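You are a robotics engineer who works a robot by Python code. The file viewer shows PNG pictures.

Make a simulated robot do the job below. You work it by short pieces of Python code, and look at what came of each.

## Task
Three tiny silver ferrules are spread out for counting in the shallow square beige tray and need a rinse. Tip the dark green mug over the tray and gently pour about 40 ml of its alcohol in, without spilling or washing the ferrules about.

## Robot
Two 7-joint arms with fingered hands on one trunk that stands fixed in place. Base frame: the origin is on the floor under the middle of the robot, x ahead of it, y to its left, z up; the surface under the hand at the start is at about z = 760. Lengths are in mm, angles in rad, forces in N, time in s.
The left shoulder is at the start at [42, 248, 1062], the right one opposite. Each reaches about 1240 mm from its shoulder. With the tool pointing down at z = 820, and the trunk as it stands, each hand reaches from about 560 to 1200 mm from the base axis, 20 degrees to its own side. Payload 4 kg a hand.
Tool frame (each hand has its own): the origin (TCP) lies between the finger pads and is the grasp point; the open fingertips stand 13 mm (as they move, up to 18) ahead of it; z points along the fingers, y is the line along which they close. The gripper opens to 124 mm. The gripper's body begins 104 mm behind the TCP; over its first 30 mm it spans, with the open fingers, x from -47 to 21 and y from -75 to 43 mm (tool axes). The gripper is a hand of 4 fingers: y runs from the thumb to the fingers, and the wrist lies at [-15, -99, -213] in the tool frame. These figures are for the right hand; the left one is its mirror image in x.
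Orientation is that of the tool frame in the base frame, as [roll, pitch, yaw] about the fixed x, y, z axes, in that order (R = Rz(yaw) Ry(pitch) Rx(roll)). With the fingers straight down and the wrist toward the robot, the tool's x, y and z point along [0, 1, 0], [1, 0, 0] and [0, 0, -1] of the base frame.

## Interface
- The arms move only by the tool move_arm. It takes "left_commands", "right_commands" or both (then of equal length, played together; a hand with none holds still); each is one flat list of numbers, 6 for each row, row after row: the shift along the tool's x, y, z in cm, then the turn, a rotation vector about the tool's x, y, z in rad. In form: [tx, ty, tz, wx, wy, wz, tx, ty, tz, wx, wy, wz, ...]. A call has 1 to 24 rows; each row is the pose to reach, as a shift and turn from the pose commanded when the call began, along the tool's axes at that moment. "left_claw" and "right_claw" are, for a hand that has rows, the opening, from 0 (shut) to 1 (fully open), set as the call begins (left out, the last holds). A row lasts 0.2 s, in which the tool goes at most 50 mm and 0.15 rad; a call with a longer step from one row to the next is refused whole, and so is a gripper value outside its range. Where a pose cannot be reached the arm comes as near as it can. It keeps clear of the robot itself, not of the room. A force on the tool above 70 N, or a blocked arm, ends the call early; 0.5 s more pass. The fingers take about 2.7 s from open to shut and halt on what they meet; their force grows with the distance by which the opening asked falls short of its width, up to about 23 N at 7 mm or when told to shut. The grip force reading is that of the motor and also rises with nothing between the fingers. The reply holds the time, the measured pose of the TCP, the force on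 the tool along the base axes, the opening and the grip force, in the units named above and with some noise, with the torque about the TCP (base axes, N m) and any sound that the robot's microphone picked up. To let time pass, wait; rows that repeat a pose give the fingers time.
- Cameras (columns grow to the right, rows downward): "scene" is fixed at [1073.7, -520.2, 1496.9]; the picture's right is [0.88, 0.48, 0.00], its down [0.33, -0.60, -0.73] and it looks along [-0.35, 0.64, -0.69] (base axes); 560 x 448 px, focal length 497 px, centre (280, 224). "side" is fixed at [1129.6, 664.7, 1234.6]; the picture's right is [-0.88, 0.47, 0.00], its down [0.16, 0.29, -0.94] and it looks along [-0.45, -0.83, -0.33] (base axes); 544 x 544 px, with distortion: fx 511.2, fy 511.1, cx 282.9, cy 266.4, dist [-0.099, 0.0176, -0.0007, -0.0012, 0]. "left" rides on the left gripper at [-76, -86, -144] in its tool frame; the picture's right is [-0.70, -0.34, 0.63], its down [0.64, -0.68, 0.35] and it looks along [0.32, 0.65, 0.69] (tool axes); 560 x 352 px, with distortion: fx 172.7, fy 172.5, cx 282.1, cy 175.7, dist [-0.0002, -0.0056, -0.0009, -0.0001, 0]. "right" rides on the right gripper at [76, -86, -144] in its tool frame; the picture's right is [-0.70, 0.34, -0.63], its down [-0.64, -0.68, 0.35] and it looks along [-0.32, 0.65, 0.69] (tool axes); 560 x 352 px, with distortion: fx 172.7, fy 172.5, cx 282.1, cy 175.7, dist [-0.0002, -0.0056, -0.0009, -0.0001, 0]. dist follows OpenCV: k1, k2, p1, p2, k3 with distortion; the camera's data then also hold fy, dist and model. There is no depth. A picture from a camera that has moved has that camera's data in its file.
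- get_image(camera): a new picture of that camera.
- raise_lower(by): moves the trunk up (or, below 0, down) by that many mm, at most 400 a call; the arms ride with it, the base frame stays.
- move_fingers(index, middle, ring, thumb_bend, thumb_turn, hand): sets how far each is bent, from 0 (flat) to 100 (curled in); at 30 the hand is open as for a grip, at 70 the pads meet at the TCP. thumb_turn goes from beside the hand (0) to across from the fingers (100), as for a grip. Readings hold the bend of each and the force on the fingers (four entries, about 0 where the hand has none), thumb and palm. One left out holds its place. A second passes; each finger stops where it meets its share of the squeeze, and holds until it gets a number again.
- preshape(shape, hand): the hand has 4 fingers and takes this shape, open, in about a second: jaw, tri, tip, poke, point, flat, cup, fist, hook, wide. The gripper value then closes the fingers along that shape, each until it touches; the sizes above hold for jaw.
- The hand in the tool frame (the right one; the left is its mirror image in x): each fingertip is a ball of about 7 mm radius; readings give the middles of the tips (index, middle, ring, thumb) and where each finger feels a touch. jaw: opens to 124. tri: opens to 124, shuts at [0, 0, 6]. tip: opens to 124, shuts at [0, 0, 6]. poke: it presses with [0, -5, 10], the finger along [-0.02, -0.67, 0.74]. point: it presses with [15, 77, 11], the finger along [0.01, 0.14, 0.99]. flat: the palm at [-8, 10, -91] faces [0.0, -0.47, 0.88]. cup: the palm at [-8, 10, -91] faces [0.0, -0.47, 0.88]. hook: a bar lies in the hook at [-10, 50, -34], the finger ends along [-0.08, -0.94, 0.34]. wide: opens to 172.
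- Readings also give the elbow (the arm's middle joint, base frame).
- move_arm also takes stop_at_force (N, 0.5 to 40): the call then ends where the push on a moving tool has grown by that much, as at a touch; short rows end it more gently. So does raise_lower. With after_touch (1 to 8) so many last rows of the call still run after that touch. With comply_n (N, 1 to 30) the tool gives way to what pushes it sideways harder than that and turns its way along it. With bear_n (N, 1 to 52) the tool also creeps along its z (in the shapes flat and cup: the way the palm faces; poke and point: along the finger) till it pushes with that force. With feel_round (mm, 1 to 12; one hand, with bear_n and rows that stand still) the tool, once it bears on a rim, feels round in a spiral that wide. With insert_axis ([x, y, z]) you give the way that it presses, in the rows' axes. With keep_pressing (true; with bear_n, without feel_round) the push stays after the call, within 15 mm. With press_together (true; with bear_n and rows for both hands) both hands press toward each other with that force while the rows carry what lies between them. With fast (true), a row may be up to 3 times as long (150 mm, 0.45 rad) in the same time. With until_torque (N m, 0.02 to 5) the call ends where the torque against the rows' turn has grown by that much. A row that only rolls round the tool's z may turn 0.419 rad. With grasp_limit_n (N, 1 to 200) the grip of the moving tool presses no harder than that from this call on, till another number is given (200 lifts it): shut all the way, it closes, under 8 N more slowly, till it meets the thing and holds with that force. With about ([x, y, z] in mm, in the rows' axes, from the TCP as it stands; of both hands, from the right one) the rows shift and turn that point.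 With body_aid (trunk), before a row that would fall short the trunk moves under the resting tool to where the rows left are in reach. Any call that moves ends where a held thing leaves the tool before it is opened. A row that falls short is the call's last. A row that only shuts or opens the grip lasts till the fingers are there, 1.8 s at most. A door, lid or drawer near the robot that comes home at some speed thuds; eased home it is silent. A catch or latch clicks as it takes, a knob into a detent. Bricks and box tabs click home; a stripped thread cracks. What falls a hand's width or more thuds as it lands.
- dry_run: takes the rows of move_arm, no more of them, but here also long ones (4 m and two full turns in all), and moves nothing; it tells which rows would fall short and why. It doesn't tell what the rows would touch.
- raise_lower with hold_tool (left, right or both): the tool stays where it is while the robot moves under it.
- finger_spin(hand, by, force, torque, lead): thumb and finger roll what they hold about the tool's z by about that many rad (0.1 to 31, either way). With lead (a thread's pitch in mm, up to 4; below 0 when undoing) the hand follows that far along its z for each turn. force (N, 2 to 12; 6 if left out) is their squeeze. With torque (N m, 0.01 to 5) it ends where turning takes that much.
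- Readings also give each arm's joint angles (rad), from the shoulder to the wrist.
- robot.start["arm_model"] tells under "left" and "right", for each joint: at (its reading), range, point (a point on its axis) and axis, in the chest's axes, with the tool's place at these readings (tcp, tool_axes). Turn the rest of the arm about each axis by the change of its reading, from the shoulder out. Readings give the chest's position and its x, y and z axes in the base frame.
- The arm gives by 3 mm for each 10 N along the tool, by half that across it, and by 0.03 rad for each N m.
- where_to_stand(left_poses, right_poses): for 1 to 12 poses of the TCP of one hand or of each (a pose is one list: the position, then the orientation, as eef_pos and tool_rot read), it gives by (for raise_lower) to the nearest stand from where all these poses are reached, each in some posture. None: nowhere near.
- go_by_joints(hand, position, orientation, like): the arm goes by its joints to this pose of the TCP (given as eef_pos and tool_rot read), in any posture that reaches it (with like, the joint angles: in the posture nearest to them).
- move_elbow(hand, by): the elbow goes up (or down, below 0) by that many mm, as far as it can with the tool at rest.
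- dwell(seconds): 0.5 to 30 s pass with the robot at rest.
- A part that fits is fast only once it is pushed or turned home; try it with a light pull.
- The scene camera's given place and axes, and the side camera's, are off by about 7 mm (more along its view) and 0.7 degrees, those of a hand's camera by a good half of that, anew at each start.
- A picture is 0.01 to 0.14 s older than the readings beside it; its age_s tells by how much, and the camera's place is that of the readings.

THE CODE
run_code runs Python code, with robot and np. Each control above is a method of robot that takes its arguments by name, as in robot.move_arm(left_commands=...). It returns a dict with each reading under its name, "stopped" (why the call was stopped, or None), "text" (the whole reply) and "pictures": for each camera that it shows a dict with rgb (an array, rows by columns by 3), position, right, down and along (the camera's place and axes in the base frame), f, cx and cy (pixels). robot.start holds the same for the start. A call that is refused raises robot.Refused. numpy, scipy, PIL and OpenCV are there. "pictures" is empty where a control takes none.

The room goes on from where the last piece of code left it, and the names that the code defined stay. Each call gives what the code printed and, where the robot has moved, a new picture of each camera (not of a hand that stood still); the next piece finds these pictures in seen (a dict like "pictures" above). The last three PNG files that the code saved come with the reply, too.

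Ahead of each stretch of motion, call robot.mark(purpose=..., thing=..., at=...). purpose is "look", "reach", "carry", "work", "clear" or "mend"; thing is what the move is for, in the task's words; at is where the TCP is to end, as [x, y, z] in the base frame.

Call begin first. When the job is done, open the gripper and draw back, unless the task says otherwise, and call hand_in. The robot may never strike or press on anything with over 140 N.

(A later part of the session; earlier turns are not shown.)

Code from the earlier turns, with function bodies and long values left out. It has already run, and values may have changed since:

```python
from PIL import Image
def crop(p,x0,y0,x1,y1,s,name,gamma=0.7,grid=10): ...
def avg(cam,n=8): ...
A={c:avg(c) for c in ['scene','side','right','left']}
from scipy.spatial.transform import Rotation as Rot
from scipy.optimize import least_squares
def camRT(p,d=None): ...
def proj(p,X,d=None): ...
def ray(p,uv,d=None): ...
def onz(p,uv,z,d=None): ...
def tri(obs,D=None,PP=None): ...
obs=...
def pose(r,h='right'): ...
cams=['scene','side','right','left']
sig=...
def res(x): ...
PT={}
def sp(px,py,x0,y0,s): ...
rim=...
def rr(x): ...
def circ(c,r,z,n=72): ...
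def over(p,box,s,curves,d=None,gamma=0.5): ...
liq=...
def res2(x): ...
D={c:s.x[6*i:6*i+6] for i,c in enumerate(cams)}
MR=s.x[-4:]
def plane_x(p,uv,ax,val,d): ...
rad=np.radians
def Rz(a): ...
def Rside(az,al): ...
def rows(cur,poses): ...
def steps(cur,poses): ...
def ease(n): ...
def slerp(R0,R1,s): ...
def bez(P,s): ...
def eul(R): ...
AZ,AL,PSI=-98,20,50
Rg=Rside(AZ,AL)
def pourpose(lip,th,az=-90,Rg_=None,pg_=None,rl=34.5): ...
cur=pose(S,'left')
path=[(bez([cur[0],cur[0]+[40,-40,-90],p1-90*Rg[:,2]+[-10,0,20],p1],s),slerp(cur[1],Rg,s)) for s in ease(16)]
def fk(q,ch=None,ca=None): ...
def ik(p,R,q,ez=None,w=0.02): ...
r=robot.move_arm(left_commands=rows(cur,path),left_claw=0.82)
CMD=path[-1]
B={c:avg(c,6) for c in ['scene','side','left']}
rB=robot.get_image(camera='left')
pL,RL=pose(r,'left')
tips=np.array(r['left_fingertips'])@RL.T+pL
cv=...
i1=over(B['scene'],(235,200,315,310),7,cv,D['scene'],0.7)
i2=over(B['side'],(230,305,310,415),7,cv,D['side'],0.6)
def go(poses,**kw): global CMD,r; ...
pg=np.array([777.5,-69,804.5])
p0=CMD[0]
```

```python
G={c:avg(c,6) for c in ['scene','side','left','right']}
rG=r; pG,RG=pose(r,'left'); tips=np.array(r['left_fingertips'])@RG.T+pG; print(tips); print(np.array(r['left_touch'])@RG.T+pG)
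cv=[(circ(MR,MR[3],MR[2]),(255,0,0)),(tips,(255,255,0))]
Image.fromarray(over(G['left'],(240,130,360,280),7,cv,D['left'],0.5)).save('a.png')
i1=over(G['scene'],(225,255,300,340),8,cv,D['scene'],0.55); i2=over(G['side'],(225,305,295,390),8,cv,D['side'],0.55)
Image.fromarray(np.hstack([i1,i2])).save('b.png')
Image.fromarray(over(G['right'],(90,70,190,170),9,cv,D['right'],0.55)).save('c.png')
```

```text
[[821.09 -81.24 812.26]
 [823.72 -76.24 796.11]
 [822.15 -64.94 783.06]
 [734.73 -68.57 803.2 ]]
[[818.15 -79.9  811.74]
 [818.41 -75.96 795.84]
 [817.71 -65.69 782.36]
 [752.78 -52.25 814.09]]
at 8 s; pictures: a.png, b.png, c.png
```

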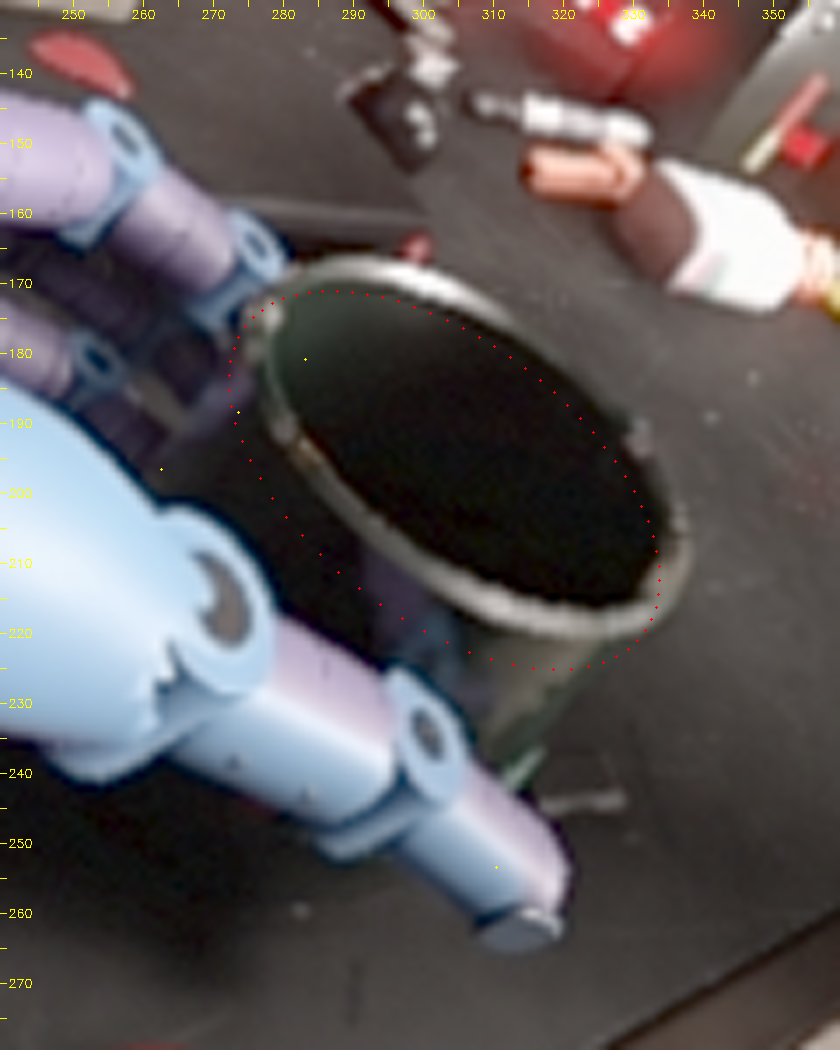

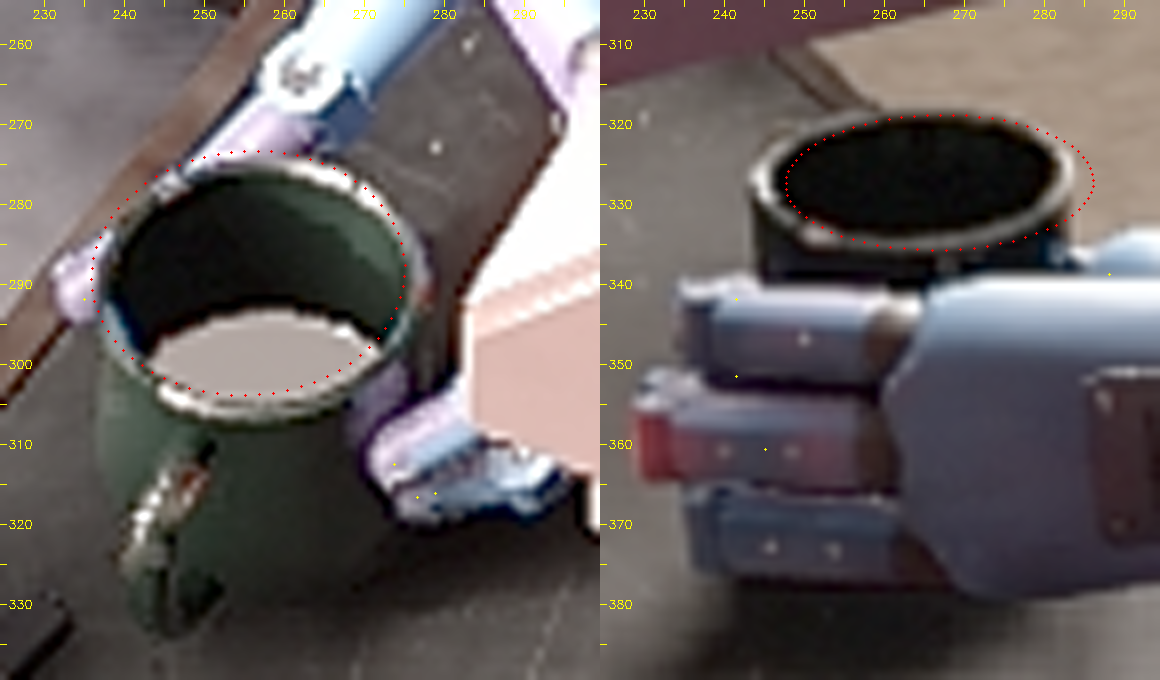

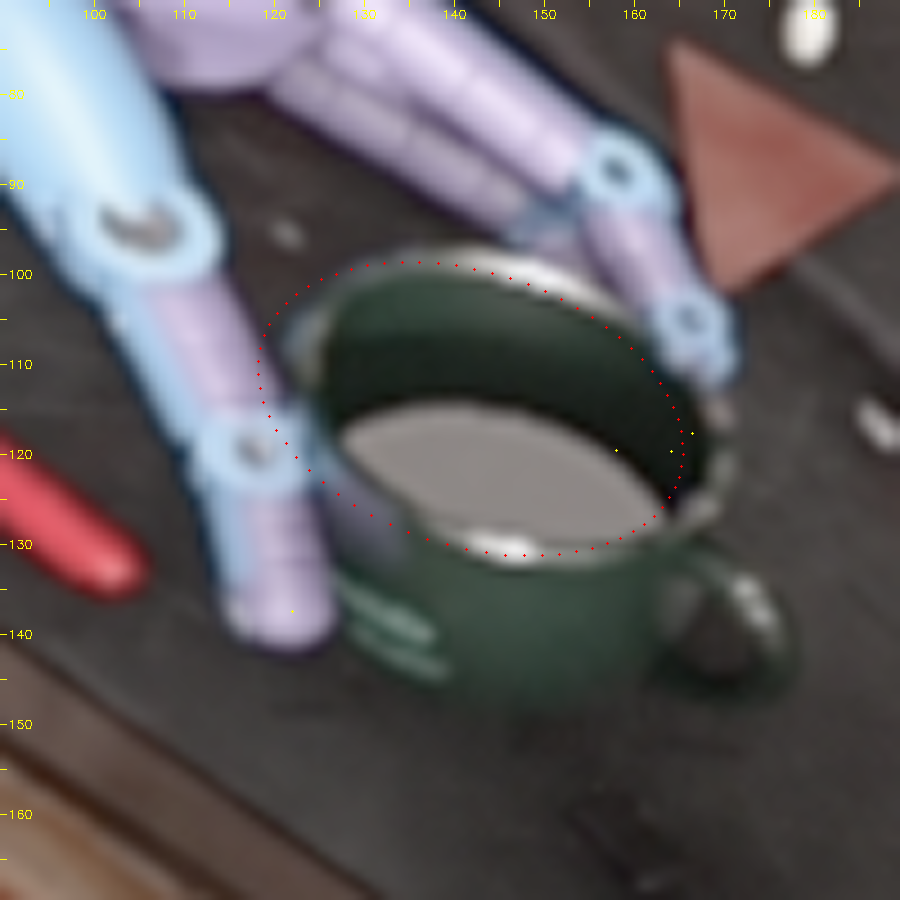

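```python
rimG={'scene':[sp(a,b,225,255,8) for a,b in [(103,290),(125,220),(190,175),(260,161),(340,180),(400,225),(420,285),(400,350),(330,400),(255,413),(175,398),(125,355)]],
'side':[sp(a-600,b,225,305,8) for a,b in [(760,185),(790,147),(860,120),(930,113),(1010,122),(1055,148),(1068,178),(1040,215),(980,237),(900,244),(820,234),(775,210)]],
'left':[sp(a,b,240,130,7) for a,b in [(262,330),(300,280),(370,266),(440,285),(540,345),(630,440),(676,530),(668,590),(600,622),(510,607),(410,555),(305,450)]],
'right':[sp(a,b,90,70,9) for a,b in [(315,360),(350,290),(440,253),(530,265),(620,310),(690,375),(724,450),(690,525),(600,556),(510,550),(400,495),(340,435)]]}
def circ3(c,n,rr_,N=360):
    n=n/np.linalg.norm(n); a=np.cross(n,[1,0.01,0]); a/=np.linalg.norm(a); b=np.cross(n,a); t=np.linspace(0,2*np.pi,N)
    return c+rr_*(np.outer(np.cos(t),a)+np.outer(np.sin(t),b))
def cres(p,d,X,L):
    cv_=proj(p,X,d); N=len(X)-1; out=[]
    for uv in L:
        i=np.linalg.norm(cv_[:N]-uv,axis=1).argmin(); t=cv_[(i+1)%N]-cv_[(i-1)%N]; t/=np.linalg.norm(t)
        out.append(t[0]*(uv[1]-cv_[i,1])-t[1]*(uv[0]-cv_[i,0]))
    return out
def fG(x,cs):
    X=circ3(x[:3],np.array([x[3],x[4],1]),x[5]); return np.concatenate([cres(G[c],D[c],X,rimG[c]) for c in cs])
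for cs in [['scene','side'],['scene','side','right'],cams]:
    s=least_squares(fG,[782,-69,837,0,0,33.7],args=(cs,),x_scale=[1,1,1,.03,.03,1]); print(cs,s.x,np.degrees(s.x[3:5]),np.std(s.fun))
```

```text
['scene', 'side'] [782.46 -70.02 837.88   0.02  -0.02  33.84] [ 1.04 -1.25] 0.194385269149277
['scene', 'side', 'right'] [783.39 -70.89 838.31   0.02  -0.03  33.75] [ 0.9  -1.55] 0.548798643900891
['scene', 'side', 'right', 'left'] [782.4  -72.21 839.2    0.02  -0.02  33.8 ] [ 1.18 -1.21] 0.8454537094924014
at 8 s; pictures: none, as the robot has not moved
```

```python
i1=crop(G['left'],180,80,310,160,8,None,0.6,5); i2=crop(B['left'],235,110,365,200,8,None,0.6,5)
Image.fromarray(np.vstack([i1,i2])).save('a.png')
i1=crop(G['left'],170,265,300,335,8,None,0.6,5); i2=crop(B['left'],200,265,330,335,8,None,0.6,5)
Image.fromarray(np.vstack([i1,i2])).save('b.png')
i1=crop(A['left'],410,115,510,185,8,None,0.6,5); i2=crop(A['side'],280,355,380,425,8,None,0.6,5)
i3=crop(A['right'],20,65,120,145,8,None,0.6,5)
Image.fromarray(np.vstack([i1,i2,i3])).save('c.png')
```

```text
at 8 s; pictures: a.png, b.png, c.png
```

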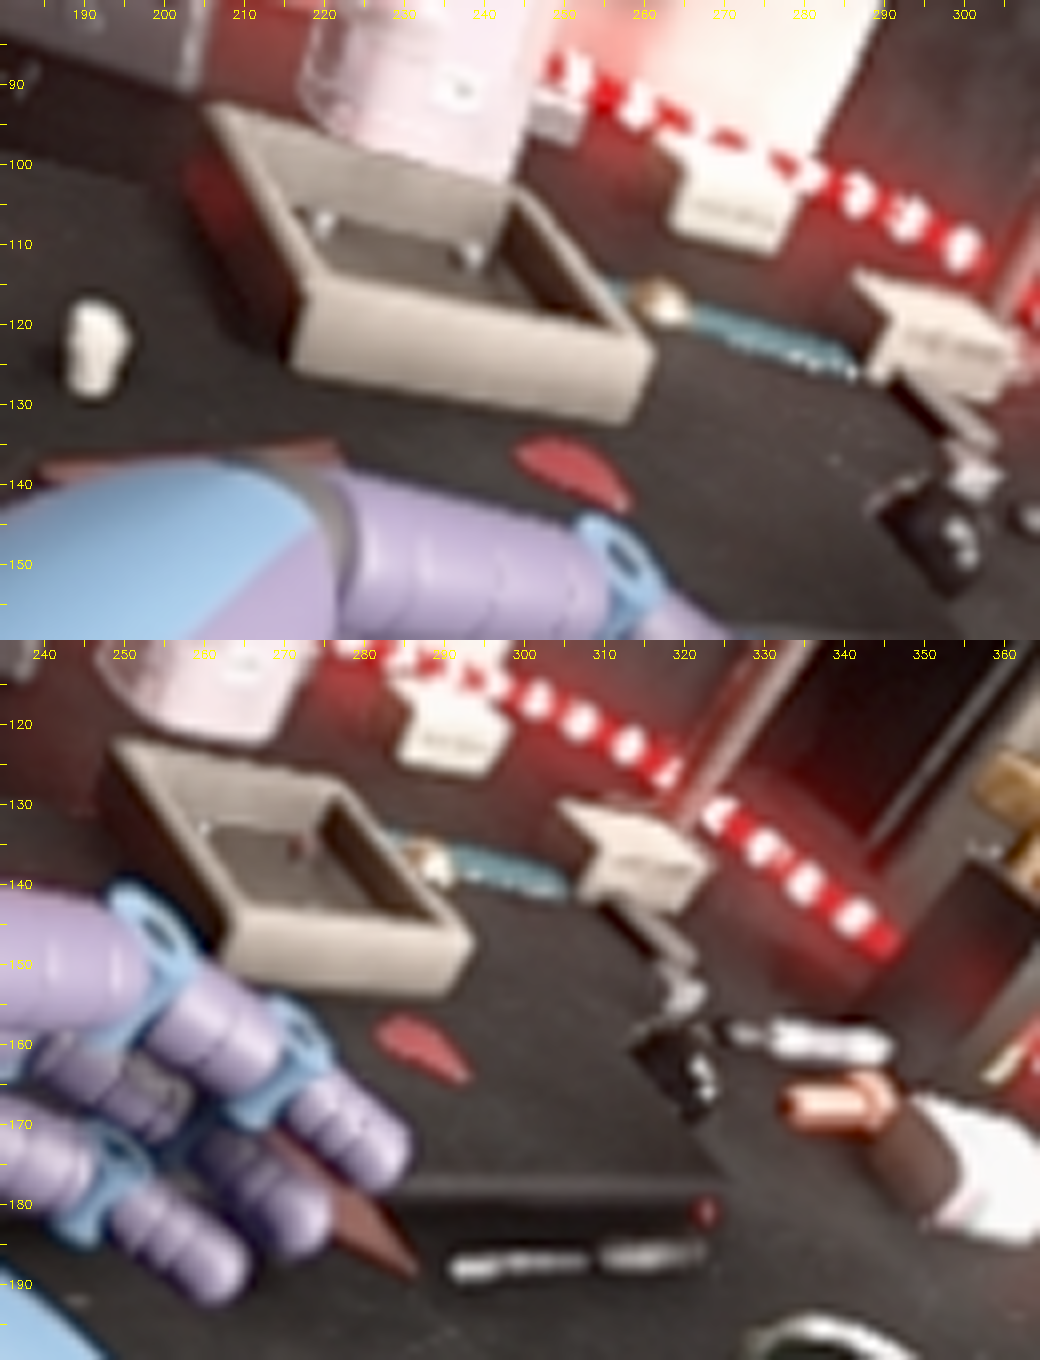

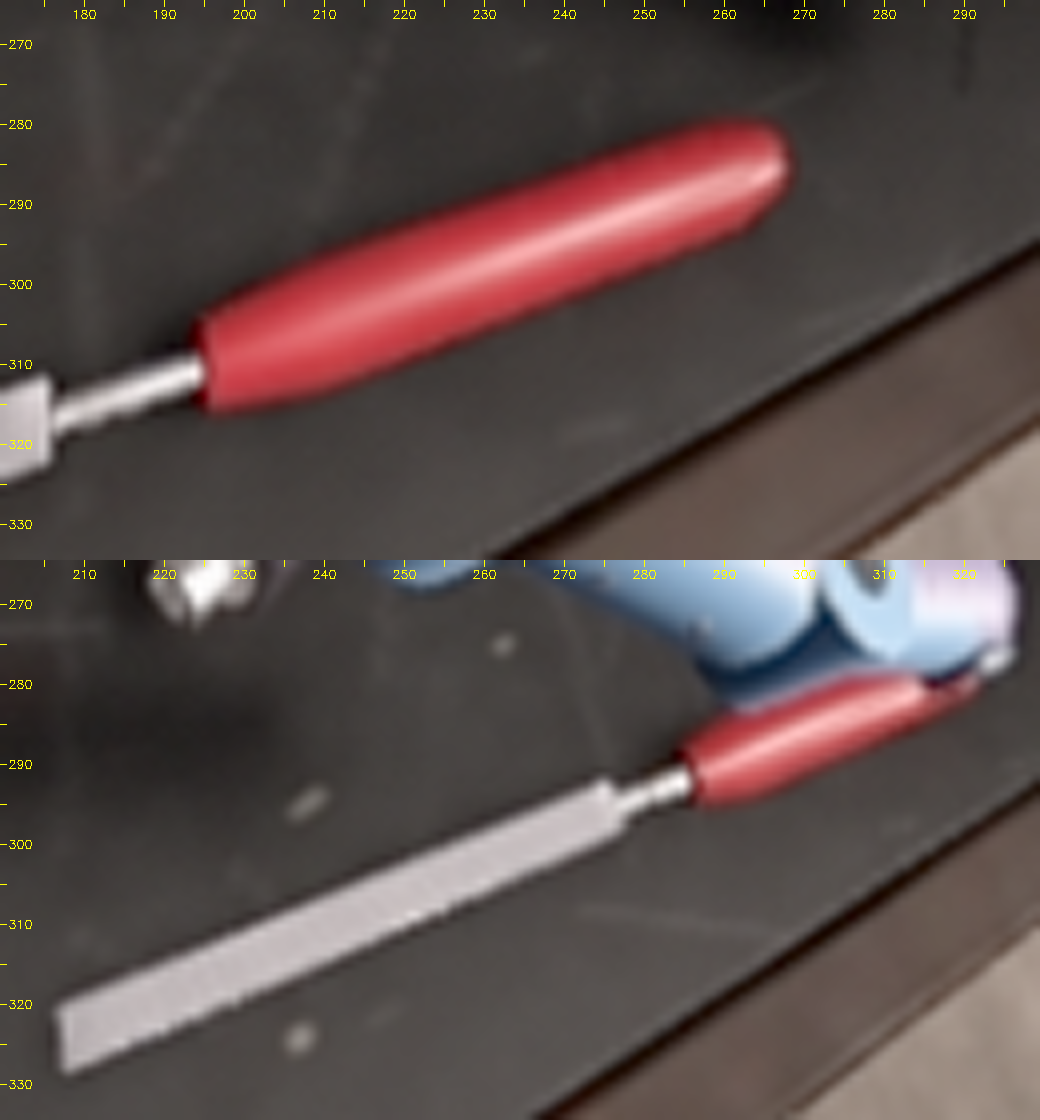

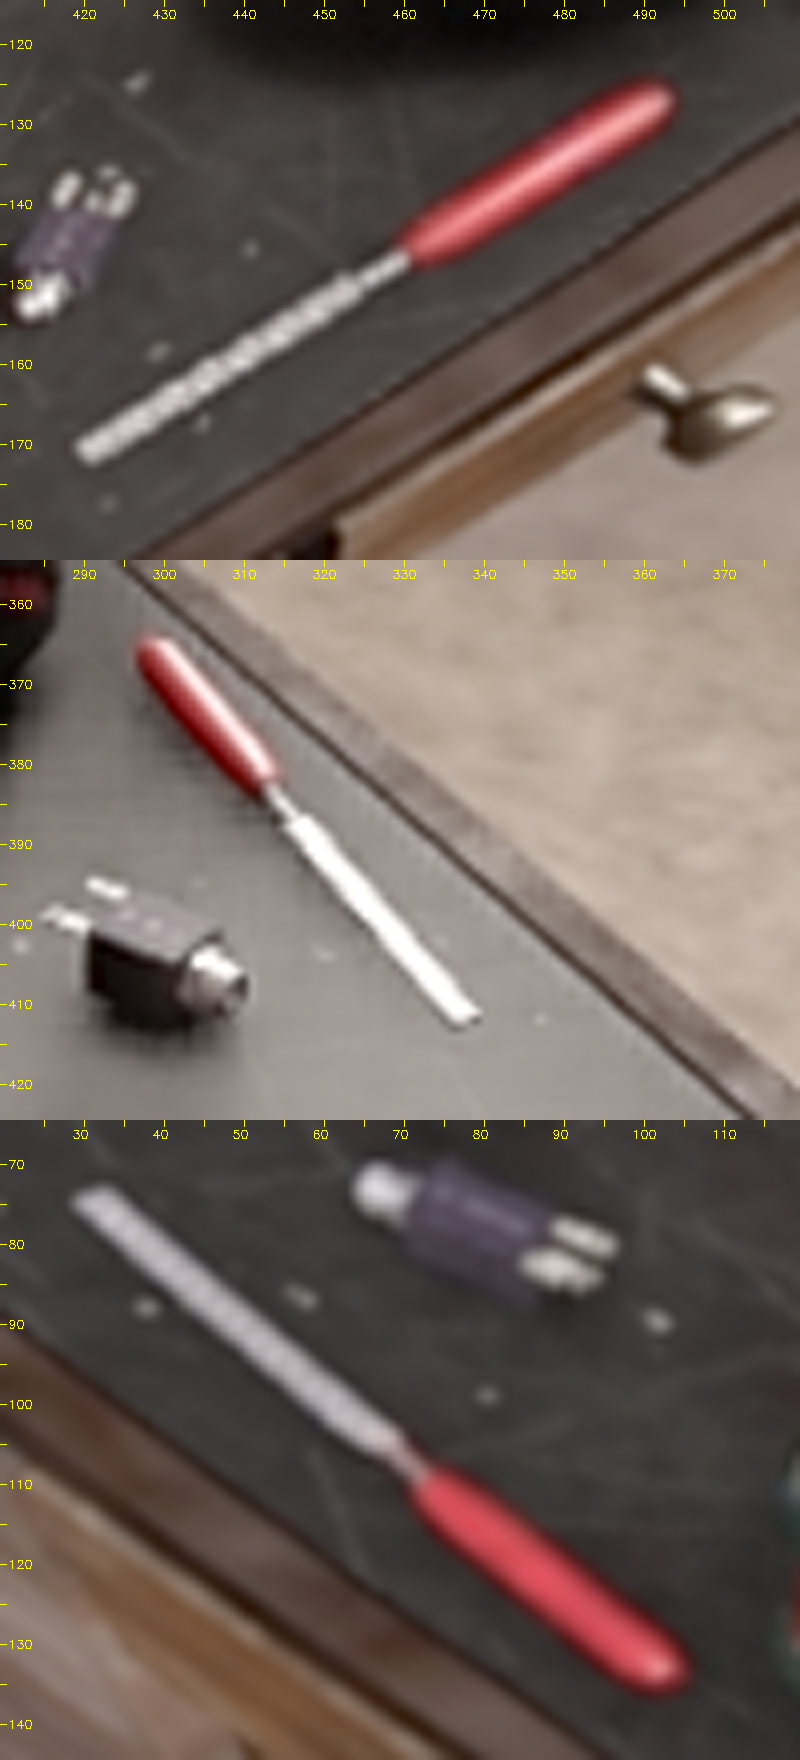

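```python
V={c:(A[c],c) for c in cams}; V.update(Bl=(B['left'],'left'),Gl=(G['left'],'left'),Gr=(G['right'],'right'))
O={k:dict(v) for k,v in obs.items()}
O['c1']=dict(left=(440.8,145.5),right=(80.3,98.8),scene=(279,272.8),Bl=(262.3,275))
O['c2']=dict(left=(429.2,158.3),right=(57.2,86.6),side=(320,403.7),Bl=(238,295),scene=(283,260))
O['c3']=dict(left=(434.7,167.3),right=(37.8,87.8),Bl=(237,324.2))
O['neck']=dict(left=(460.5,146.3),side=(313,383),right=(72,109.5),Bl=(286,292),Gl=(195,310.7),scene=(264,271))
O['filetip']=dict(left=(419.7,171.3),side=(337.7,412),right=(30.5,74),Bl=(207.2,324.5),scene=(285.8,247.3))
O['tA'].update(Gl=(218.5,113.5),Bl=(263.8,143.8)); O['tB'].update(Gl=(206.8,93.5),Bl=(249.8,122.8)); O['tC'].update(Gl=(243.5,103.5),Bl=(276.5,128)); O['tD'].update(Gl=(259.5,123),Bl=(292,146.5))
O['pick'].update(Gl=(251.3,138),Bl=(287,160)); O['tr2'].update(Bl=(286.5,189.3)); O['tr1'].update(Gl=(221.5,134.8))
O['f2'].update(Gl=(220,107),Bl=(260,133)); O['f3'].update(Gl=(238.5,111.2))
rimB=[sp(a,b,235,110,6) for a,b in [(560,545),(600,515),(650,525),(700,555),(780,650),(805,710),(790,755),(740,752),(680,720),(625,675),(577,607)]]
RIMS=[('M0',[(c,rim[c]) for c in cams]+[('Bl',rimB)]),('MG',[('scene',rimG['scene']),('side',rimG['side']),('Gl',rimG['left']),('Gr',rimG['right'])])]
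def BA(V,O,RIMS,M0,D0):
    nm=list(O); hv=[v for v in V if V[v][1] in('left','right')]
    def un(x):
        DD={c:x[6*i:6*i+6] for i,c in enumerate(cams)}; k=24; E={}
        for v in hv: E[v]=x[k:k+6]; k+=6
        dv={v:DD[V[v][1]]+E.get(v,0) for v in V}
        Xs=x[k:k+3*len(nm)].reshape(-1,3); k+=3*len(nm)
        return DD,E,dv,Xs,x[k:-1].reshape(-1,5),x[-1]
    def f(x):
        DD,E,dv,Xs,Ms,rr_=un(x); r=[]
        for v in V:
            ii=[i for i,n in enumerate(nm) if v in O[n]]
            if ii: r+=list((proj(V[v][0],Xs[ii],dv[v])-np.array([O[nm[i]][v] for i in ii])).ravel()/0.4)
        for (n,L),m in zip(RIMS,Ms):
            X=circ3(m[:3],np.r_[m[3:5],1],rr_,240)
            for v,U in L: r+=list(np.array(cres(V[v][0],dv[v],X,U))/0.6)
        r+=list(Ms[0,3:5]/0.003)
        for c in cams: r+=list(DD[c]/sig[c])
        for v in hv: r+=list(E[v]/np.r_[[0.5]*3,[0.002]*3])
        return np.array(r)
    X0=[PT[n] if n in PT else tri({c:u for c,u in O[n].items() if c in cams},D0) for n in nm]
    x0=np.r_[np.concatenate([D0[c] for c in cams]),np.zeros(6*len(hv)),np.ravel(X0),np.ravel(M0),33.7]
    s=least_squares(f,x0,loss='soft_l1',f_scale=2,x_scale='jac',max_nfev=25)
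    return un(s.x),nm,s
(DD,E,dv,Xs,Ms,RR_),nm,s=BA(V,O,RIMS,[[778,-67,837,0,0],[782.5,-70,838,0,0]],D)
print(np.std(s.fun))
for c in cams: print(c,DD[c][:3],np.degrees(DD[c][3:]))
for v in E: print(v,E[v][:3],np.degrees(E[v][3:]))
for n,X in zip(nm,Xs): print(n,X,round(max(np.abs(proj(V[v][0],X,dv[v])[0]-u).max() for v,u in O[n].items()),1))
print(Ms,np.degrees(Ms[:,3:]),RR_)
```

```text
0.6912277879819256
scene [ -7.47  -1.59 -15.59] [-0.09 -0.2  -0.18]
side [-5.34  1.68 -2.41] [-0.22  0.27  0.11]
right [-1.53 -1.72 -4.62] [-0.43  0.11  0.28]
left [-0.84 -0.89 -4.21] [ 0.36 -0.25  0.18]
right [ 0.21 -0.06  0.16] [-0.02 -0.12 -0.01]
left [ 0.12  0.01 -0.11] [ 0.04 -0.09  0.03]
Bl [0.14 0.01 0.37] [ 0.01 -0.04 -0.01]
Gl [-0.3  -0.05 -0.31] [-0.01  0.11 -0.01]
Gr [-0.28 -0.01 -0.23] [-0.02  0.14  0.03]
f1 [1007.66  -81.56  794.75] 0.4
f2 [1046.    -60.32  793.81] 0.7
f3 [1046.43  -99.61  794.06] 0.4
tA [986.1  -41.78 804.57] 0.8
tB [1065.15  -38.24  804.81] 0.3
tC [1068.81 -117.43  804.81] 0.7
tD [ 989.66 -121.61  804.73] 0.8
pick [960.42 -99.83 785.15] 0.2
tr1 [952.67 -41.45 786.16] 0.6
tr2 [873.51 -46.54 785.06] 0.4
tr3 [929.67  14.9  786.79] 0.3
bc [ 907.6  -195.58  783.29] 0.7
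lampA [ 930.99 -210.52 1086.25] 0.7
lampB [ 977.91 -206.45 1084.9 ] 1.1
lampC [ 917.15  262.82 1094.85] 0.1
lampD [ 965.86  262.59 1095.35] 0.3
ball [ 946.7    46.14 1107.3 ] 0.3
filetip [743.16 110.9  760.97] 0.3
c1 [763.64  43.2  759.68] 0.3
c2 [754.91  77.28 759.81] 0.4
c3 [732.51  85.76 759.44] 0.2
neck [736.35  26.89 766.45] 0.8
[[777.01 -68.78 839.68  -0.    -0.  ]
 [781.58 -71.37 840.09   0.01  -0.02]] [[-0.03 -0.07]
 [ 0.69 -1.3 ]] 33.827366702566835
at 8 s; pictures: none, as the robot has not moved
```

```python
D=DD; PT.update(dict(zip(nm,Xs))); M0c=Ms[0,:3].copy(); MGc=Ms[1,:3].copy(); MGn=np.r_[Ms[1,3:5],1]; MGn/=np.linalg.norm(MGn)
g=A['side']['rgb'].mean(2)
print('silhouette')
for row in range(328,372,3):
    L=g[row,240:254]; Rr=g[row,276:294]
    def edge(v):
        d=np.abs(np.diff(np.sqrt(v))); i=d.argmax(); w=d[max(i-1,0):i+2]; return (np.arange(max(i-1,0),max(i-1,0)+len(w))*w).sum()/w.sum()+0.5
    out=[]
    for u in (240+edge(L),276+edge(Rr)):
        C,v=ray(A['side'],(u,row),D['side']); t=((M0c[:2]-C[:2])@v[:2])/(v[:2]@v[:2]); X=C+t*v; out.append((round(X[2],1),round(np.hypot(*(X[:2]-M0c[:2])),1)))
    print(row,[tuple(map(float,o)) for o in out])
for z in range(786,798,2):
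    print(z,{c:np.round([np.hypot(*(onz(A[c],uv,z,dv[c])[:2]-M0c[:2])) for uv in L],1).tolist() for c,L in liq.items()})
TC=np.mean([PT[k] for k in ['tA','tB','tC','tD']],0); TY=2.7
def sq(h,z,n=25):
    t=np.linspace(-h,h,n); P=np.r_[np.c_[t,t*0+h],np.c_[t,t*0-h],np.c_[t*0+h,t],np.c_[t*0-h,t]]
    return np.c_[P@Rz(TY)[:2,:2].T+TC[:2],np.full(len(P),z)]
cv=[(sq(39.6,804.7),(255,0,0)),(sq(36.5,790.5),(0,255,0)),(sq(43,784.5),(0,255,255))]
Image.fromarray(over(A['scene'],(345,325,430,412),11,cv,D['scene'],1.3)).save('a.png')
Image.fromarray(over(A['side'],(85,350,165,412),12,cv,D['side'],0.7)).save('b.png')
```

```text
silhouette
328 [(838.7, 30.6), (837.7, 31.1)]
331 [(833.2, 37.1), (831.8, 26.9)]
334 [(826.7, 26.9), (826.0, 33.1)]
337 [(821.3, 35.8), (820.1, 33.0)]
340 [(815.3, 35.5), (814.1, 33.2)]
343 [(809.4, 36.3), (808.3, 38.3)]
346 [(803.5, 37.4), (802.1, 32.3)]
349 [(797.5, 38.0), (796.1, 34.8)]
352 [(791.5, 38.3), (790.3, 42.2)]
355 [(785.4, 37.8), (783.9, 35.4)]
358 [(779.2, 37.2), (777.8, 35.7)]
361 [(773.0, 36.9), (771.7, 35.5)]
364 [(766.8, 35.8), (765.4, 33.4)]
367 [(760.7, 37.5), (759.1, 29.3)]
370 [(754.3, 34.7), (752.8, 26.8)]
786 {'scene': [33.7, 35.2, 35.5, 35.8, 36.0, 36.0, 35.3], 'left': [36.1, 36.5, 36.5, 35.6, 34.1], 'right': [34.8, 37.3, 36.7, 37.1, 36.3]}
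788 {'scene': [32.6, 33.8, 33.9, 34.2, 34.5, 34.7, 34.3], 'left': [34.9, 35.0, 34.8, 34.0, 32.9], 'right': [34.0, 35.9, 35.3, 35.9, 35.4]}
790 {'scene': [31.5, 32.4, 32.3, 32.6, 33.0, 33.4, 33.2], 'left': [33.8, 33.5, 33.2, 32.5, 31.8], 'right': [33.1, 34.6, 33.9, 34.8, 34.5]}
792 {'scene': [30.5, 31.0, 30.8, 31.0, 31.6, 32.2, 32.3], 'left': [32.8, 32.0, 31.5, 31.0, 30.7], 'right': [32.3, 33.3, 32.5, 33.6, 33.7]}
794 {'scene': [29.5, 29.7, 29.2, 29.4, 30.1, 31.0, 31.4], 'left': [31.7, 30.6, 29.8, 29.5, 29.6], 'right': [31.6, 31.9, 31.1, 32.5, 32.9]}
796 {'scene': [28.6, 28.4, 27.6, 27.8, 28.7, 29.9, 30.5], 'left': [30.8, 29.1, 28.1, 28.0, 28.6], 'right': [30.9, 30.6, 29.7, 31.4, 32.2]}
at 8 s; pictures: a.png, b.png
```

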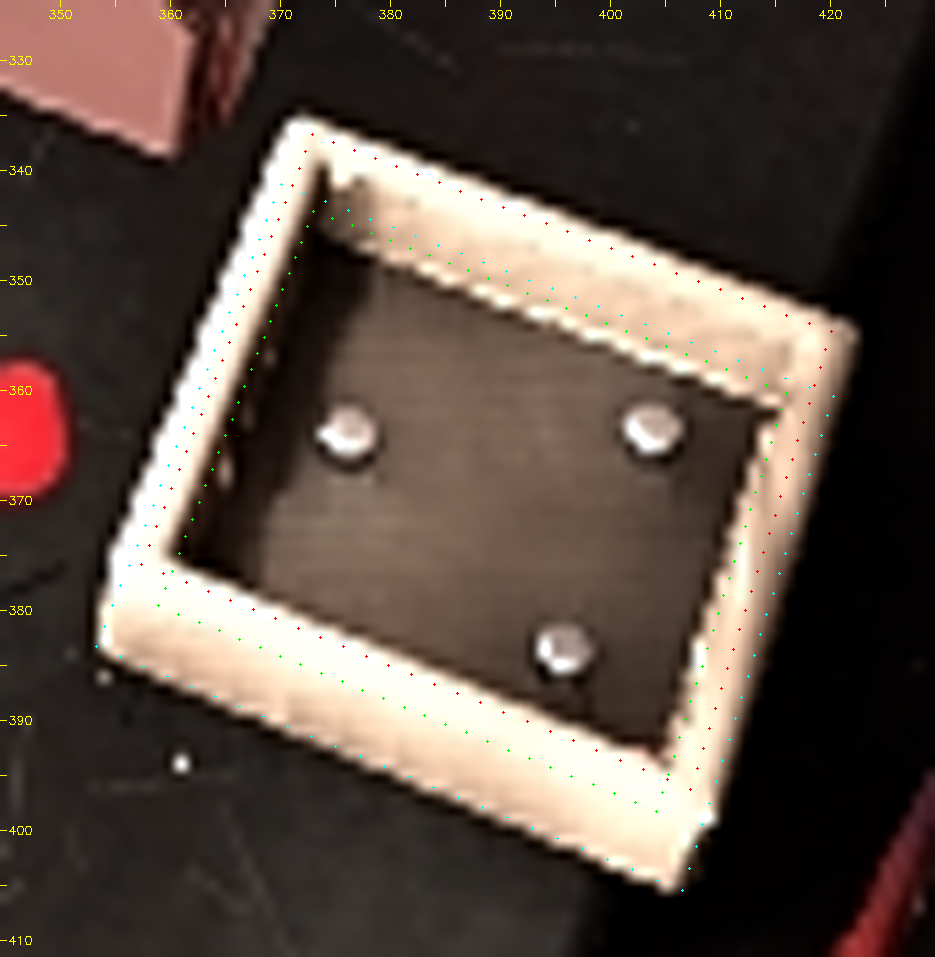

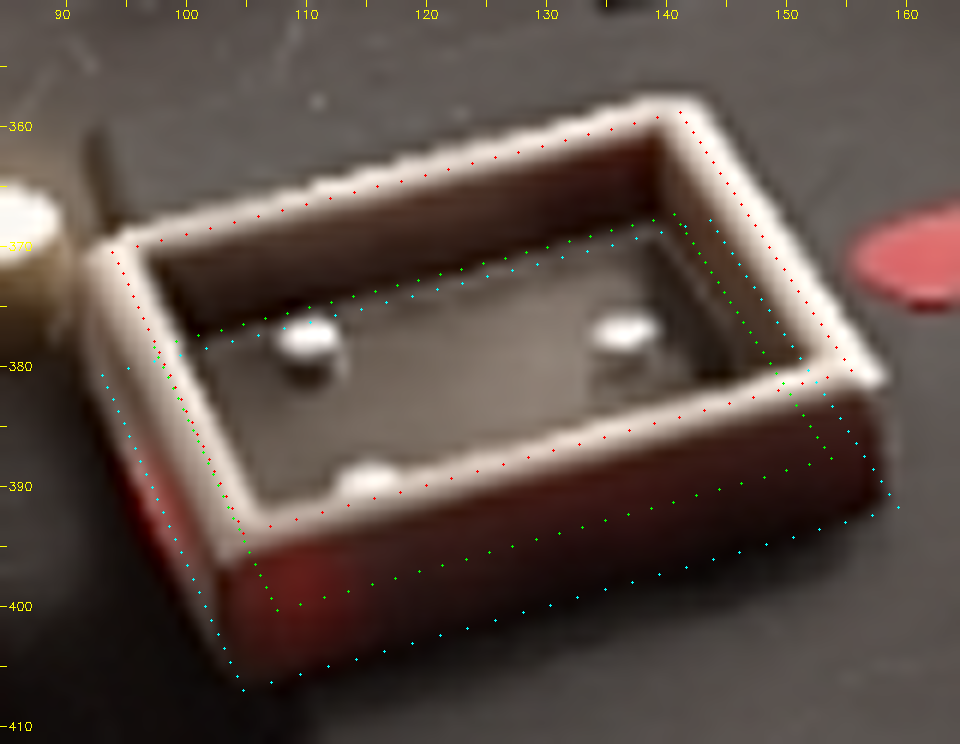

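```python
def mugvox(floor=766,dr=0):
    zs=np.arange(floor+.25,840,.5); ri=np.interp(zs,[floor,floor+4,floor+11,788,800,820,832,840],[24,29,32.3,33,32.6,31,31.3,32.2])+dr
    xs=np.arange(-35,35,.25)+.125
    W=2*np.sqrt(np.clip(ri[:,None]**2-xs[None]**2,0,None))*.25*.5/1000
    return zs,xs,W,ri
def Vhold(th,floor=766,dr=0,head=0):
    zs,xs,W,ri=mugvox(floor,dr); t=rad(th)
    H=zs[:,None]*np.cos(t)-xs[None]*np.sin(t); hl=(zs*np.cos(t)-ri*np.sin(t)).max()
    return W[H<hl+head].sum()
for fl,dr in [(764,0),(766,0),(769,0),(766,-1)]:
    zs,xs,W,ri=mugvox(fl,dr); V0=W[zs<790].sum(); ths=np.arange(45,90,.5); vv=np.array([Vhold(t,fl,dr) for t in ths])
    print(fl,dr,'V0',round(V0,1),'onset',np.interp(-V0,-vv,ths).round(1),'40ml',np.interp(-(V0-40),-vv,ths).round(1))
print([(t,round(Vhold(t),1),round(Vhold(t,head=1),1)) for t in range(54,84,3)])
# mug frame in the tool
cT=RG.T@(MGc-pG); nT=RG.T@MGn
print(cT,nT)
def mugframe(psi):
    d=np.array([np.cos(rad(AZ-psi)),np.sin(rad(AZ-psi)),0]); d=RG.T@d; d-=nT*(d@nT); d/=np.linalg.norm(d)
    return np.c_[d,np.cross(nT,d),nT]   # columns: pour dir, side, axis (tool frame)
RL_=34.0
def pourpose(lip,th,az=-88,psi=45):
    F=mugframe(psi); Rm=Rz(az)@Rot.from_euler('y',th,degrees=True).as_matrix(); R=Rm@F.T
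    return np.array(lip,float)-R@(cT+RL_*F[:,0]),R
# body points in tool frame
F0=mugframe(45)
body=np.concatenate([circ3(cT+nT*(z-840),nT,r_,48) for z,r_ in [(839,35.5),(830,35),(820,34.6),(805,36),(790,36.8),(778,36.6),(768,34),(760,29)]])
hd=RG.T@np.array([np.cos(rad(-81)),np.sin(rad(-81)),0]); hs=np.cross(nT,hd)
handle=np.array([cT+hd*r_+nT*(z-840)+hs*s_ for r_,z in [(40,832),(52,831),(62,822),(65,808),(61,793),(50,781),(38,776)] for s_ in(-6,6)])
sph=np.random.RandomState(0).randn(80,3); sph/=np.linalg.norm(sph,axis=1)[:,None]
thumb=np.concatenate([np.array(c)+sph*r_ for c,r_ in [((0.8,-45,7.3),9),((0,-43,-4),9),((0,-41,-16),12),((0,-38,-48),14)]])
def clear(p,R,X):
    Wd=X@R.T+p; q=(Wd[:,:2]-TC[:2])@Rz(TY)[:2,:2]; m=np.abs(q).max(1)
    dx=np.clip(np.abs(m-39.5)-3.5,0,None); dz=np.clip(Wd[:,2]-805.5,0,None)
    return min(np.hypot(dx,dz).min(),(Wd[:,2]-785).min())
for psi in (38,45):
  for th,lz in [(45,850),(50,842),(55,834),(58,830),(62,827),(66,825),(70,824),(75,823)]:
    p,R=pourpose((1016,-53,lz),th,psi=psi); print(psi,th,lz,[round(clear(p,R,X),1) for X in(body,handle,thumb)],p)
```

```text
764 0 V0 79.9 onset 58.7 40ml 70.0
766 0 V0 73.2 onset 59.2 40ml 71.4
769 0 V0 63.2 onset 60.1 40ml 74.1
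766 -1 V0 68.6 onset 60.0 40ml 72.9
[(54, np.float64(93.7), np.float64(98.5)), (57, np.float64(81.6), np.float64(86.3)), (60, np.float64(70.2), np.float64(74.7)), (63, np.float64(59.4), np.float64(63.7)), (66, np.float64(49.4), np.float64(53.4)), (69, np.float64(40.1), np.float64(43.9)), (72, np.float64(31.5), np.float64(35.0)), (75, np.float64(23.7), np.float64(26.9)), (78, np.float64(16.7), np.float64(19.6)), (81, np.float64(10.6), np.float64(13.2))]
[-32.62   1.96  -8.56] [-0.95  0.02 -0.32]
38 45 850 [np.float64(12.0), np.float64(14.3), np.float64(14.2)] [1011.76   -4.59  850.91]
38 50 842 [np.float64(9.4), np.float64(10.8), np.float64(11.6)] [1011.77   -4.85  847.14]
38 55 834 [np.float64(7.2), np.float64(5.8), np.float64(9.7)] [1011.79   -5.48  843.33]
38 58 830 [np.float64(6.9), np.float64(5.3), np.float64(10.3)] [1011.81   -6.03  841.81]
38 62 827 [np.float64(8.2), np.float64(6.7), np.float64(11.0)] [1011.84   -6.97  842.06]
38 66 825 [np.float64(10.7), np.float64(6.9), np.float64(12.0)] [1011.88   -8.13  843.25]
38 70 824 [np.float64(11.5), np.float64(6.8), np.float64(13.3)] [1011.93   -9.52  845.34]
38 75 823 [np.float64(12.3), np.float64(7.0), np.float64(14.8)] [1012.    -11.54  848.06]
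45 45 850 [np.float64(12.0), np.float64(20.1), np.float64(10.4)] [1011.67   -4.81  850.69]
45 50 842 [np.float64(9.4), np.float64(16.6), np.float64(7.4)] [1011.68   -5.06  846.9 ]
45 55 834 [np.float64(7.3), np.float64(12.2), np.float64(6.7)] [1011.7    -5.67  843.07]
45 58 830 [np.float64(6.9), np.float64(10.9), np.float64(7.0)] [1011.72   -6.21  841.54]
45 62 827 [np.float64(8.3), np.float64(11.1), np.float64(8.2)] [1011.75   -7.12  841.78]
45 66 825 [np.float64(10.8), np.float64(12.0), np.float64(9.5)] [1011.79   -8.27  842.96]
45 70 824 [np.float64(11.5), np.float64(12.5), np.float64(10.8)] [1011.84   -9.63  845.04]
45 75 823 [np.float64(12.3), np.float64(12.8), np.float64(12.4)] [1011.91  -11.63  847.75]
at 8 s; pictures: none, as the robot has not moved
```

```python
PSI=43; LX,LY=1019,-52; PAZ=-88
def PP(th,lz,lx=None,ly=None): return pourpose((LX if lx is None else lx,LY if ly is None else ly,lz),th,az=PAZ,psi=PSI)
F0=mugframe(PSI)
def sm(t): t=np.clip(t,0,1); return t*t*(3-2*t)
def carry(p0,R0,th1,lz1,n=24):
    p1,R1=PP(th1,lz1); az0=AZ-PSI
    Rb=lambda az,th: Rz(az)@Rot.from_euler('y',th,degrees=True).as_matrix()@F0.T
    corr=Rot.from_matrix(R0@Rb(az0,0).T).as_rotvec(); out=[]
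    for t in np.arange(0,n+1)/n:
        s=(1-np.cos(np.pi*t))/2
        p=bez([p0,p0+[0,0,75],p0+[70,15,100],p1+[-50,0,40],p1],s)
        R=Rot.from_rotvec(corr*(1-sm((t-.1)/.5))).as_matrix()@Rb(az0+(PAZ-az0)*sm((t-.12)/.8),th1*sm((t-.45)/.55))
        out.append((p,R))
    return out
cp=carry(*CMD,45,851)[1:]
print(steps(CMD,cp))
for p,R in cp[::2]+cp[-1:]:
    Wd=np.r_[body,handle,thumb]@R.T+p
    print(p,'low',Wd[:,2].min().round(1),'xmax',Wd[:,0].max().round(),'cam',p+R@[-76,-86,-144],'wr',p+R@[15,-99,-213])
print(robot.dry_run(left_commands=rows(CMD,cp[1::2]+[PP(t,z) for t,z in [(52,838),(58,830),(62,826),(66,823),(70,821),(75,820),(80,819)]]))['text'])
```

```text
(np.float64(21.935585135818105), 0.1057531057196)
[777.51 -69.   805.78] low 758.6 xmax 815.0 cam [707.56  51.23 926.45] wr [708.04 148.07 864.53]
[778.1  -68.87 815.49] low 768.3 xmax 816.0 cam [708.13  51.37 936.13] wr [708.6  148.2  874.19]
[781.87 -67.96 832.35] low 785.2 xmax 820.0 cam [707.85  50.29 952.53] wr [705.39 146.93 890.36]
[792.76 -65.1  852.07] low 805.1 xmax 831.0 cam [709.09  47.45 971.41] wr [699.3  143.33 908.78]
[814.   -59.   869.94] low 823.2 xmax 852.0 cam [717.52  43.95 988.26] wr [697.24 137.78 925.06]
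[846.11 -49.11 882.19] low 835.7 xmax 885.0 cam [736.07  40.41 999.59] wr [703.61 130.37 935.83]
[885.87 -36.41 886.9 ] low 838.9 xmax 932.0 cam [ 761.21   30.52 1004.74] wr [717.7  117.98 944.16]
[927.17 -23.38 884.31] low 833.2 xmax 980.0 cam [ 790.49   10.65 1002.92] wr [737.01  98.19 951.07]
[963.43 -12.88 876.48] low 822.7 xmax 1021.0 cam [821.09 -15.89 993.26] wr [758.11  71.96 954.2 ]
[990.22  -6.6  866.49] low 811.5 xmax 1051.0 cam [848.25 -43.36 977.86] wr [777.28  43.64 953.25]
[1006.52   -4.17  857.6 ] low 802.9 xmax 1069.0 cam [867.23 -64.83 961.65] wr [791.48  20.82 949.96]
[1013.83   -3.75  852.44] low 798.5 xmax 1076.0 cam [875.37 -74.75 950.91] wr [798.88  10.96 947.18]
[1014.69   -3.75  851.75] low 798.0 xmax 1077.0 cam [876.28 -76.   949.37] wr [799.79   9.75 946.78]
every row is in reach
left fingertips at the last pose, as now bent (base frame): [[1051.0, -13.0, 875.0], [1048.0, 4.0, 877.0], [1038.0, 18.0, 880.0], [987.0, -16.0, 814.0]]
at 8 s; pictures: scene, side
```

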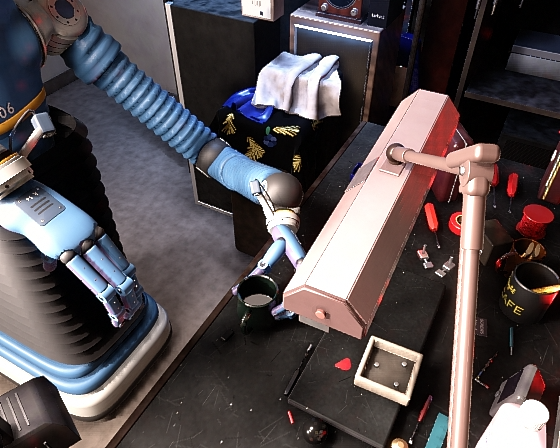

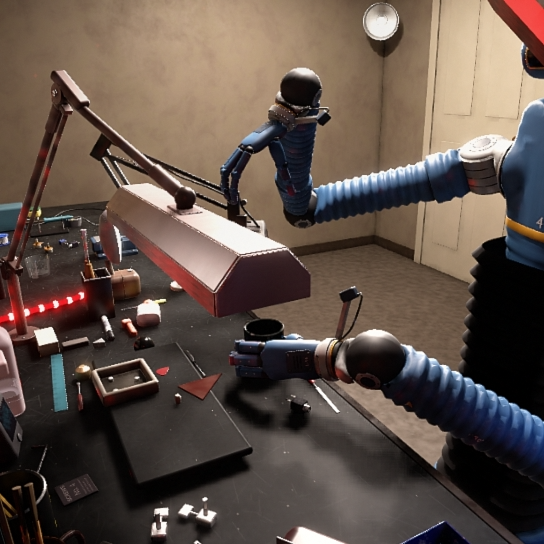

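```python
cp=carry(*CMD,38,864)[1:]
print(steps(CMD,cp),[round(min(clear(p,R,X) for X in (body,handle,thumb)),1) for p,R in cp[12:]])
robot.mark(purpose='carry',thing='dark green mug',at=cp[-1][0].tolist())
go(cp)
rw=robot.dwell(seconds=2.0); print(rw['text'])
```

```text
(np.float64(21.924649472670456), 0.09482472087563074) [np.float64(57.1), np.float64(56.1), np.float64(43.6), np.float64(33.4), np.float64(26.8), np.float64(26.2), np.float64(24.6), np.float64(24.6), np.float64(22.9), np.float64(21.6), np.float64(19.7), np.float64(19.1)]
t 13.3 pos [1014.6   -2.9  861.9] err [-0.1   1.12  3.05] [-0.02  0.22  0.14] F [0.7, 0.4, -3.1] T [-0.01, 0.05, 0.01] w 79.5 22.4 [12.5, 4.8, 2.3, 0.1, 19.3, 0.0]
   left_touch: [[-6.9, 39.0, 4.0], [9.0, 37.6, 6.1], [24.9, 35.1, 2.1], [-2.2, -28.3, -14.7]]
t: 15.4
left_eef_pos: [1014.7, -2.7, 861.9]
left_tool_rot: [2.565, 0.637, 1.869]
left_ft_force: [-0.1, 0.2, -3.9]
left_mean force: [0.04, 0.02, -3.43]
left_torque: [-0.02, 0.02, 0.03]
left_width: 79.4
left_gripper_force: 23.7
left_shape: jaw
left_bend: [47.0, 47.0, 49.0, 43.0, 100.0]
left_finger forces: [12.6, 4.8, 2.3, 0.0, 19.4, 0.0]
left_fingertips: [[-6.7, 43.0, 5.2], [10.3, 43.1, 4.9], [27.1, 40.1, -0.5], [1.2, -48.1, 4.8]]
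left_touch: [[-7.1, 39.4, 3.8], [9.3, 38.7, 6.0], [25.6, 34.3, 1.3], [-3.1, -27.8, -13.7]]
left_joint angles: [1.08, 0.204, -0.763, 1.475, -0.188, -1.133, 1.559]
left_elbow: [469.6, 328.8, 774.6]
right_eef_pos: [672.0, -294.4, 1028.3]
right_tool_rot: [-3.139, 0.0, 1.571]
right_ft_force: [-0.3, 0.0, -0.1]
right_mean force: [0.08, 0.07, -0.02]
right_torque: [0.02, -0.01, -0.01]
right_width: 124.1
right_gripper_force: 0.0
right_shape: jaw
right_bend: [30.0, 30.0, 30.0, 30.0, 98.0]
right_finger forces: [0.0, 0.1, 0.1, 0.1, 0.0, 0.1]
right_fingertips: [[8.1, 69.1, 5.4], [-9.4, 69.7, 5.4], [-25.9, 69.3, -0.1], [0.1, -69.3, 1.2]]
right_joint angles: [1.237, 0.791, -0.503, 2.107, 0.974, -1.957, 0.782]
right_elbow: [394.6, -605.1, 911.3]
trunk travel left (down, up): [-225.0, 253.0]
chest position: [9.0, -1.9, 1065.5]
chest axes: [[0.9872, 0.0003, -0.1597], [0.0, 1.0, 0.0022], [0.1597, -0.0021, 0.9872]]
at 15 s; pictures: scene, left, side
```

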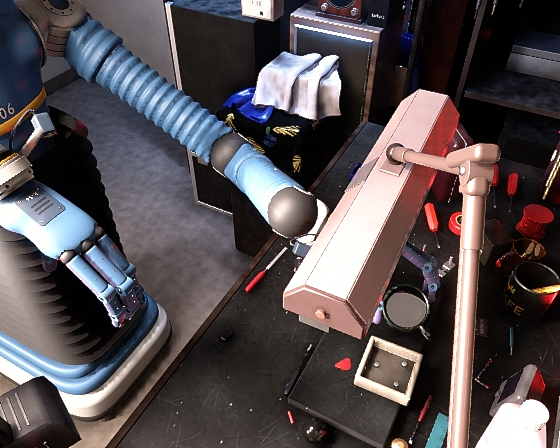

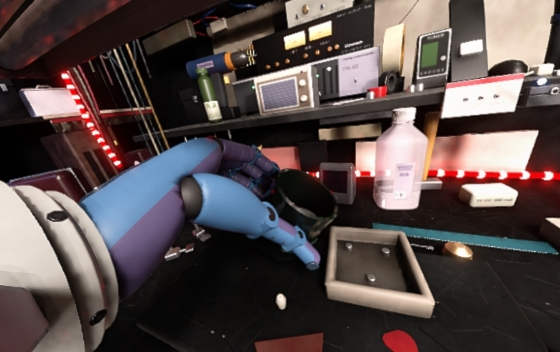

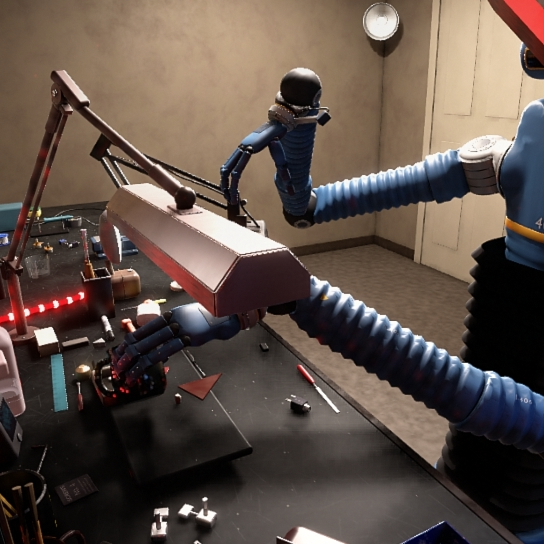

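```python
H={c:avg(c,8) for c in cams}; pH,RH=pose(rw,'left')
rimw=circ3(pH+RH@cT,RH@nT,33.8,72); pts=np.array([PT[k] for k in ['tA','tB','tC','tD','f1','f2','f3']])
cv=[(rimw,(255,0,0)),(pts,(0,255,255))]
Image.fromarray(over(H['left'],(255,150,445,325),6,cv,D['left'],0.5)).save('a.png')
Image.fromarray(over(H['scene'],(365,270,450,355),11,cv,D['scene'],0.45)).save('b.png')
Image.fromarray(over(H['right'],(165,20,255,115),10,cv,D['right'],0.5)).save('c.png')
```

```text
at 15 s; pictures: a.png, b.png, c.png
```

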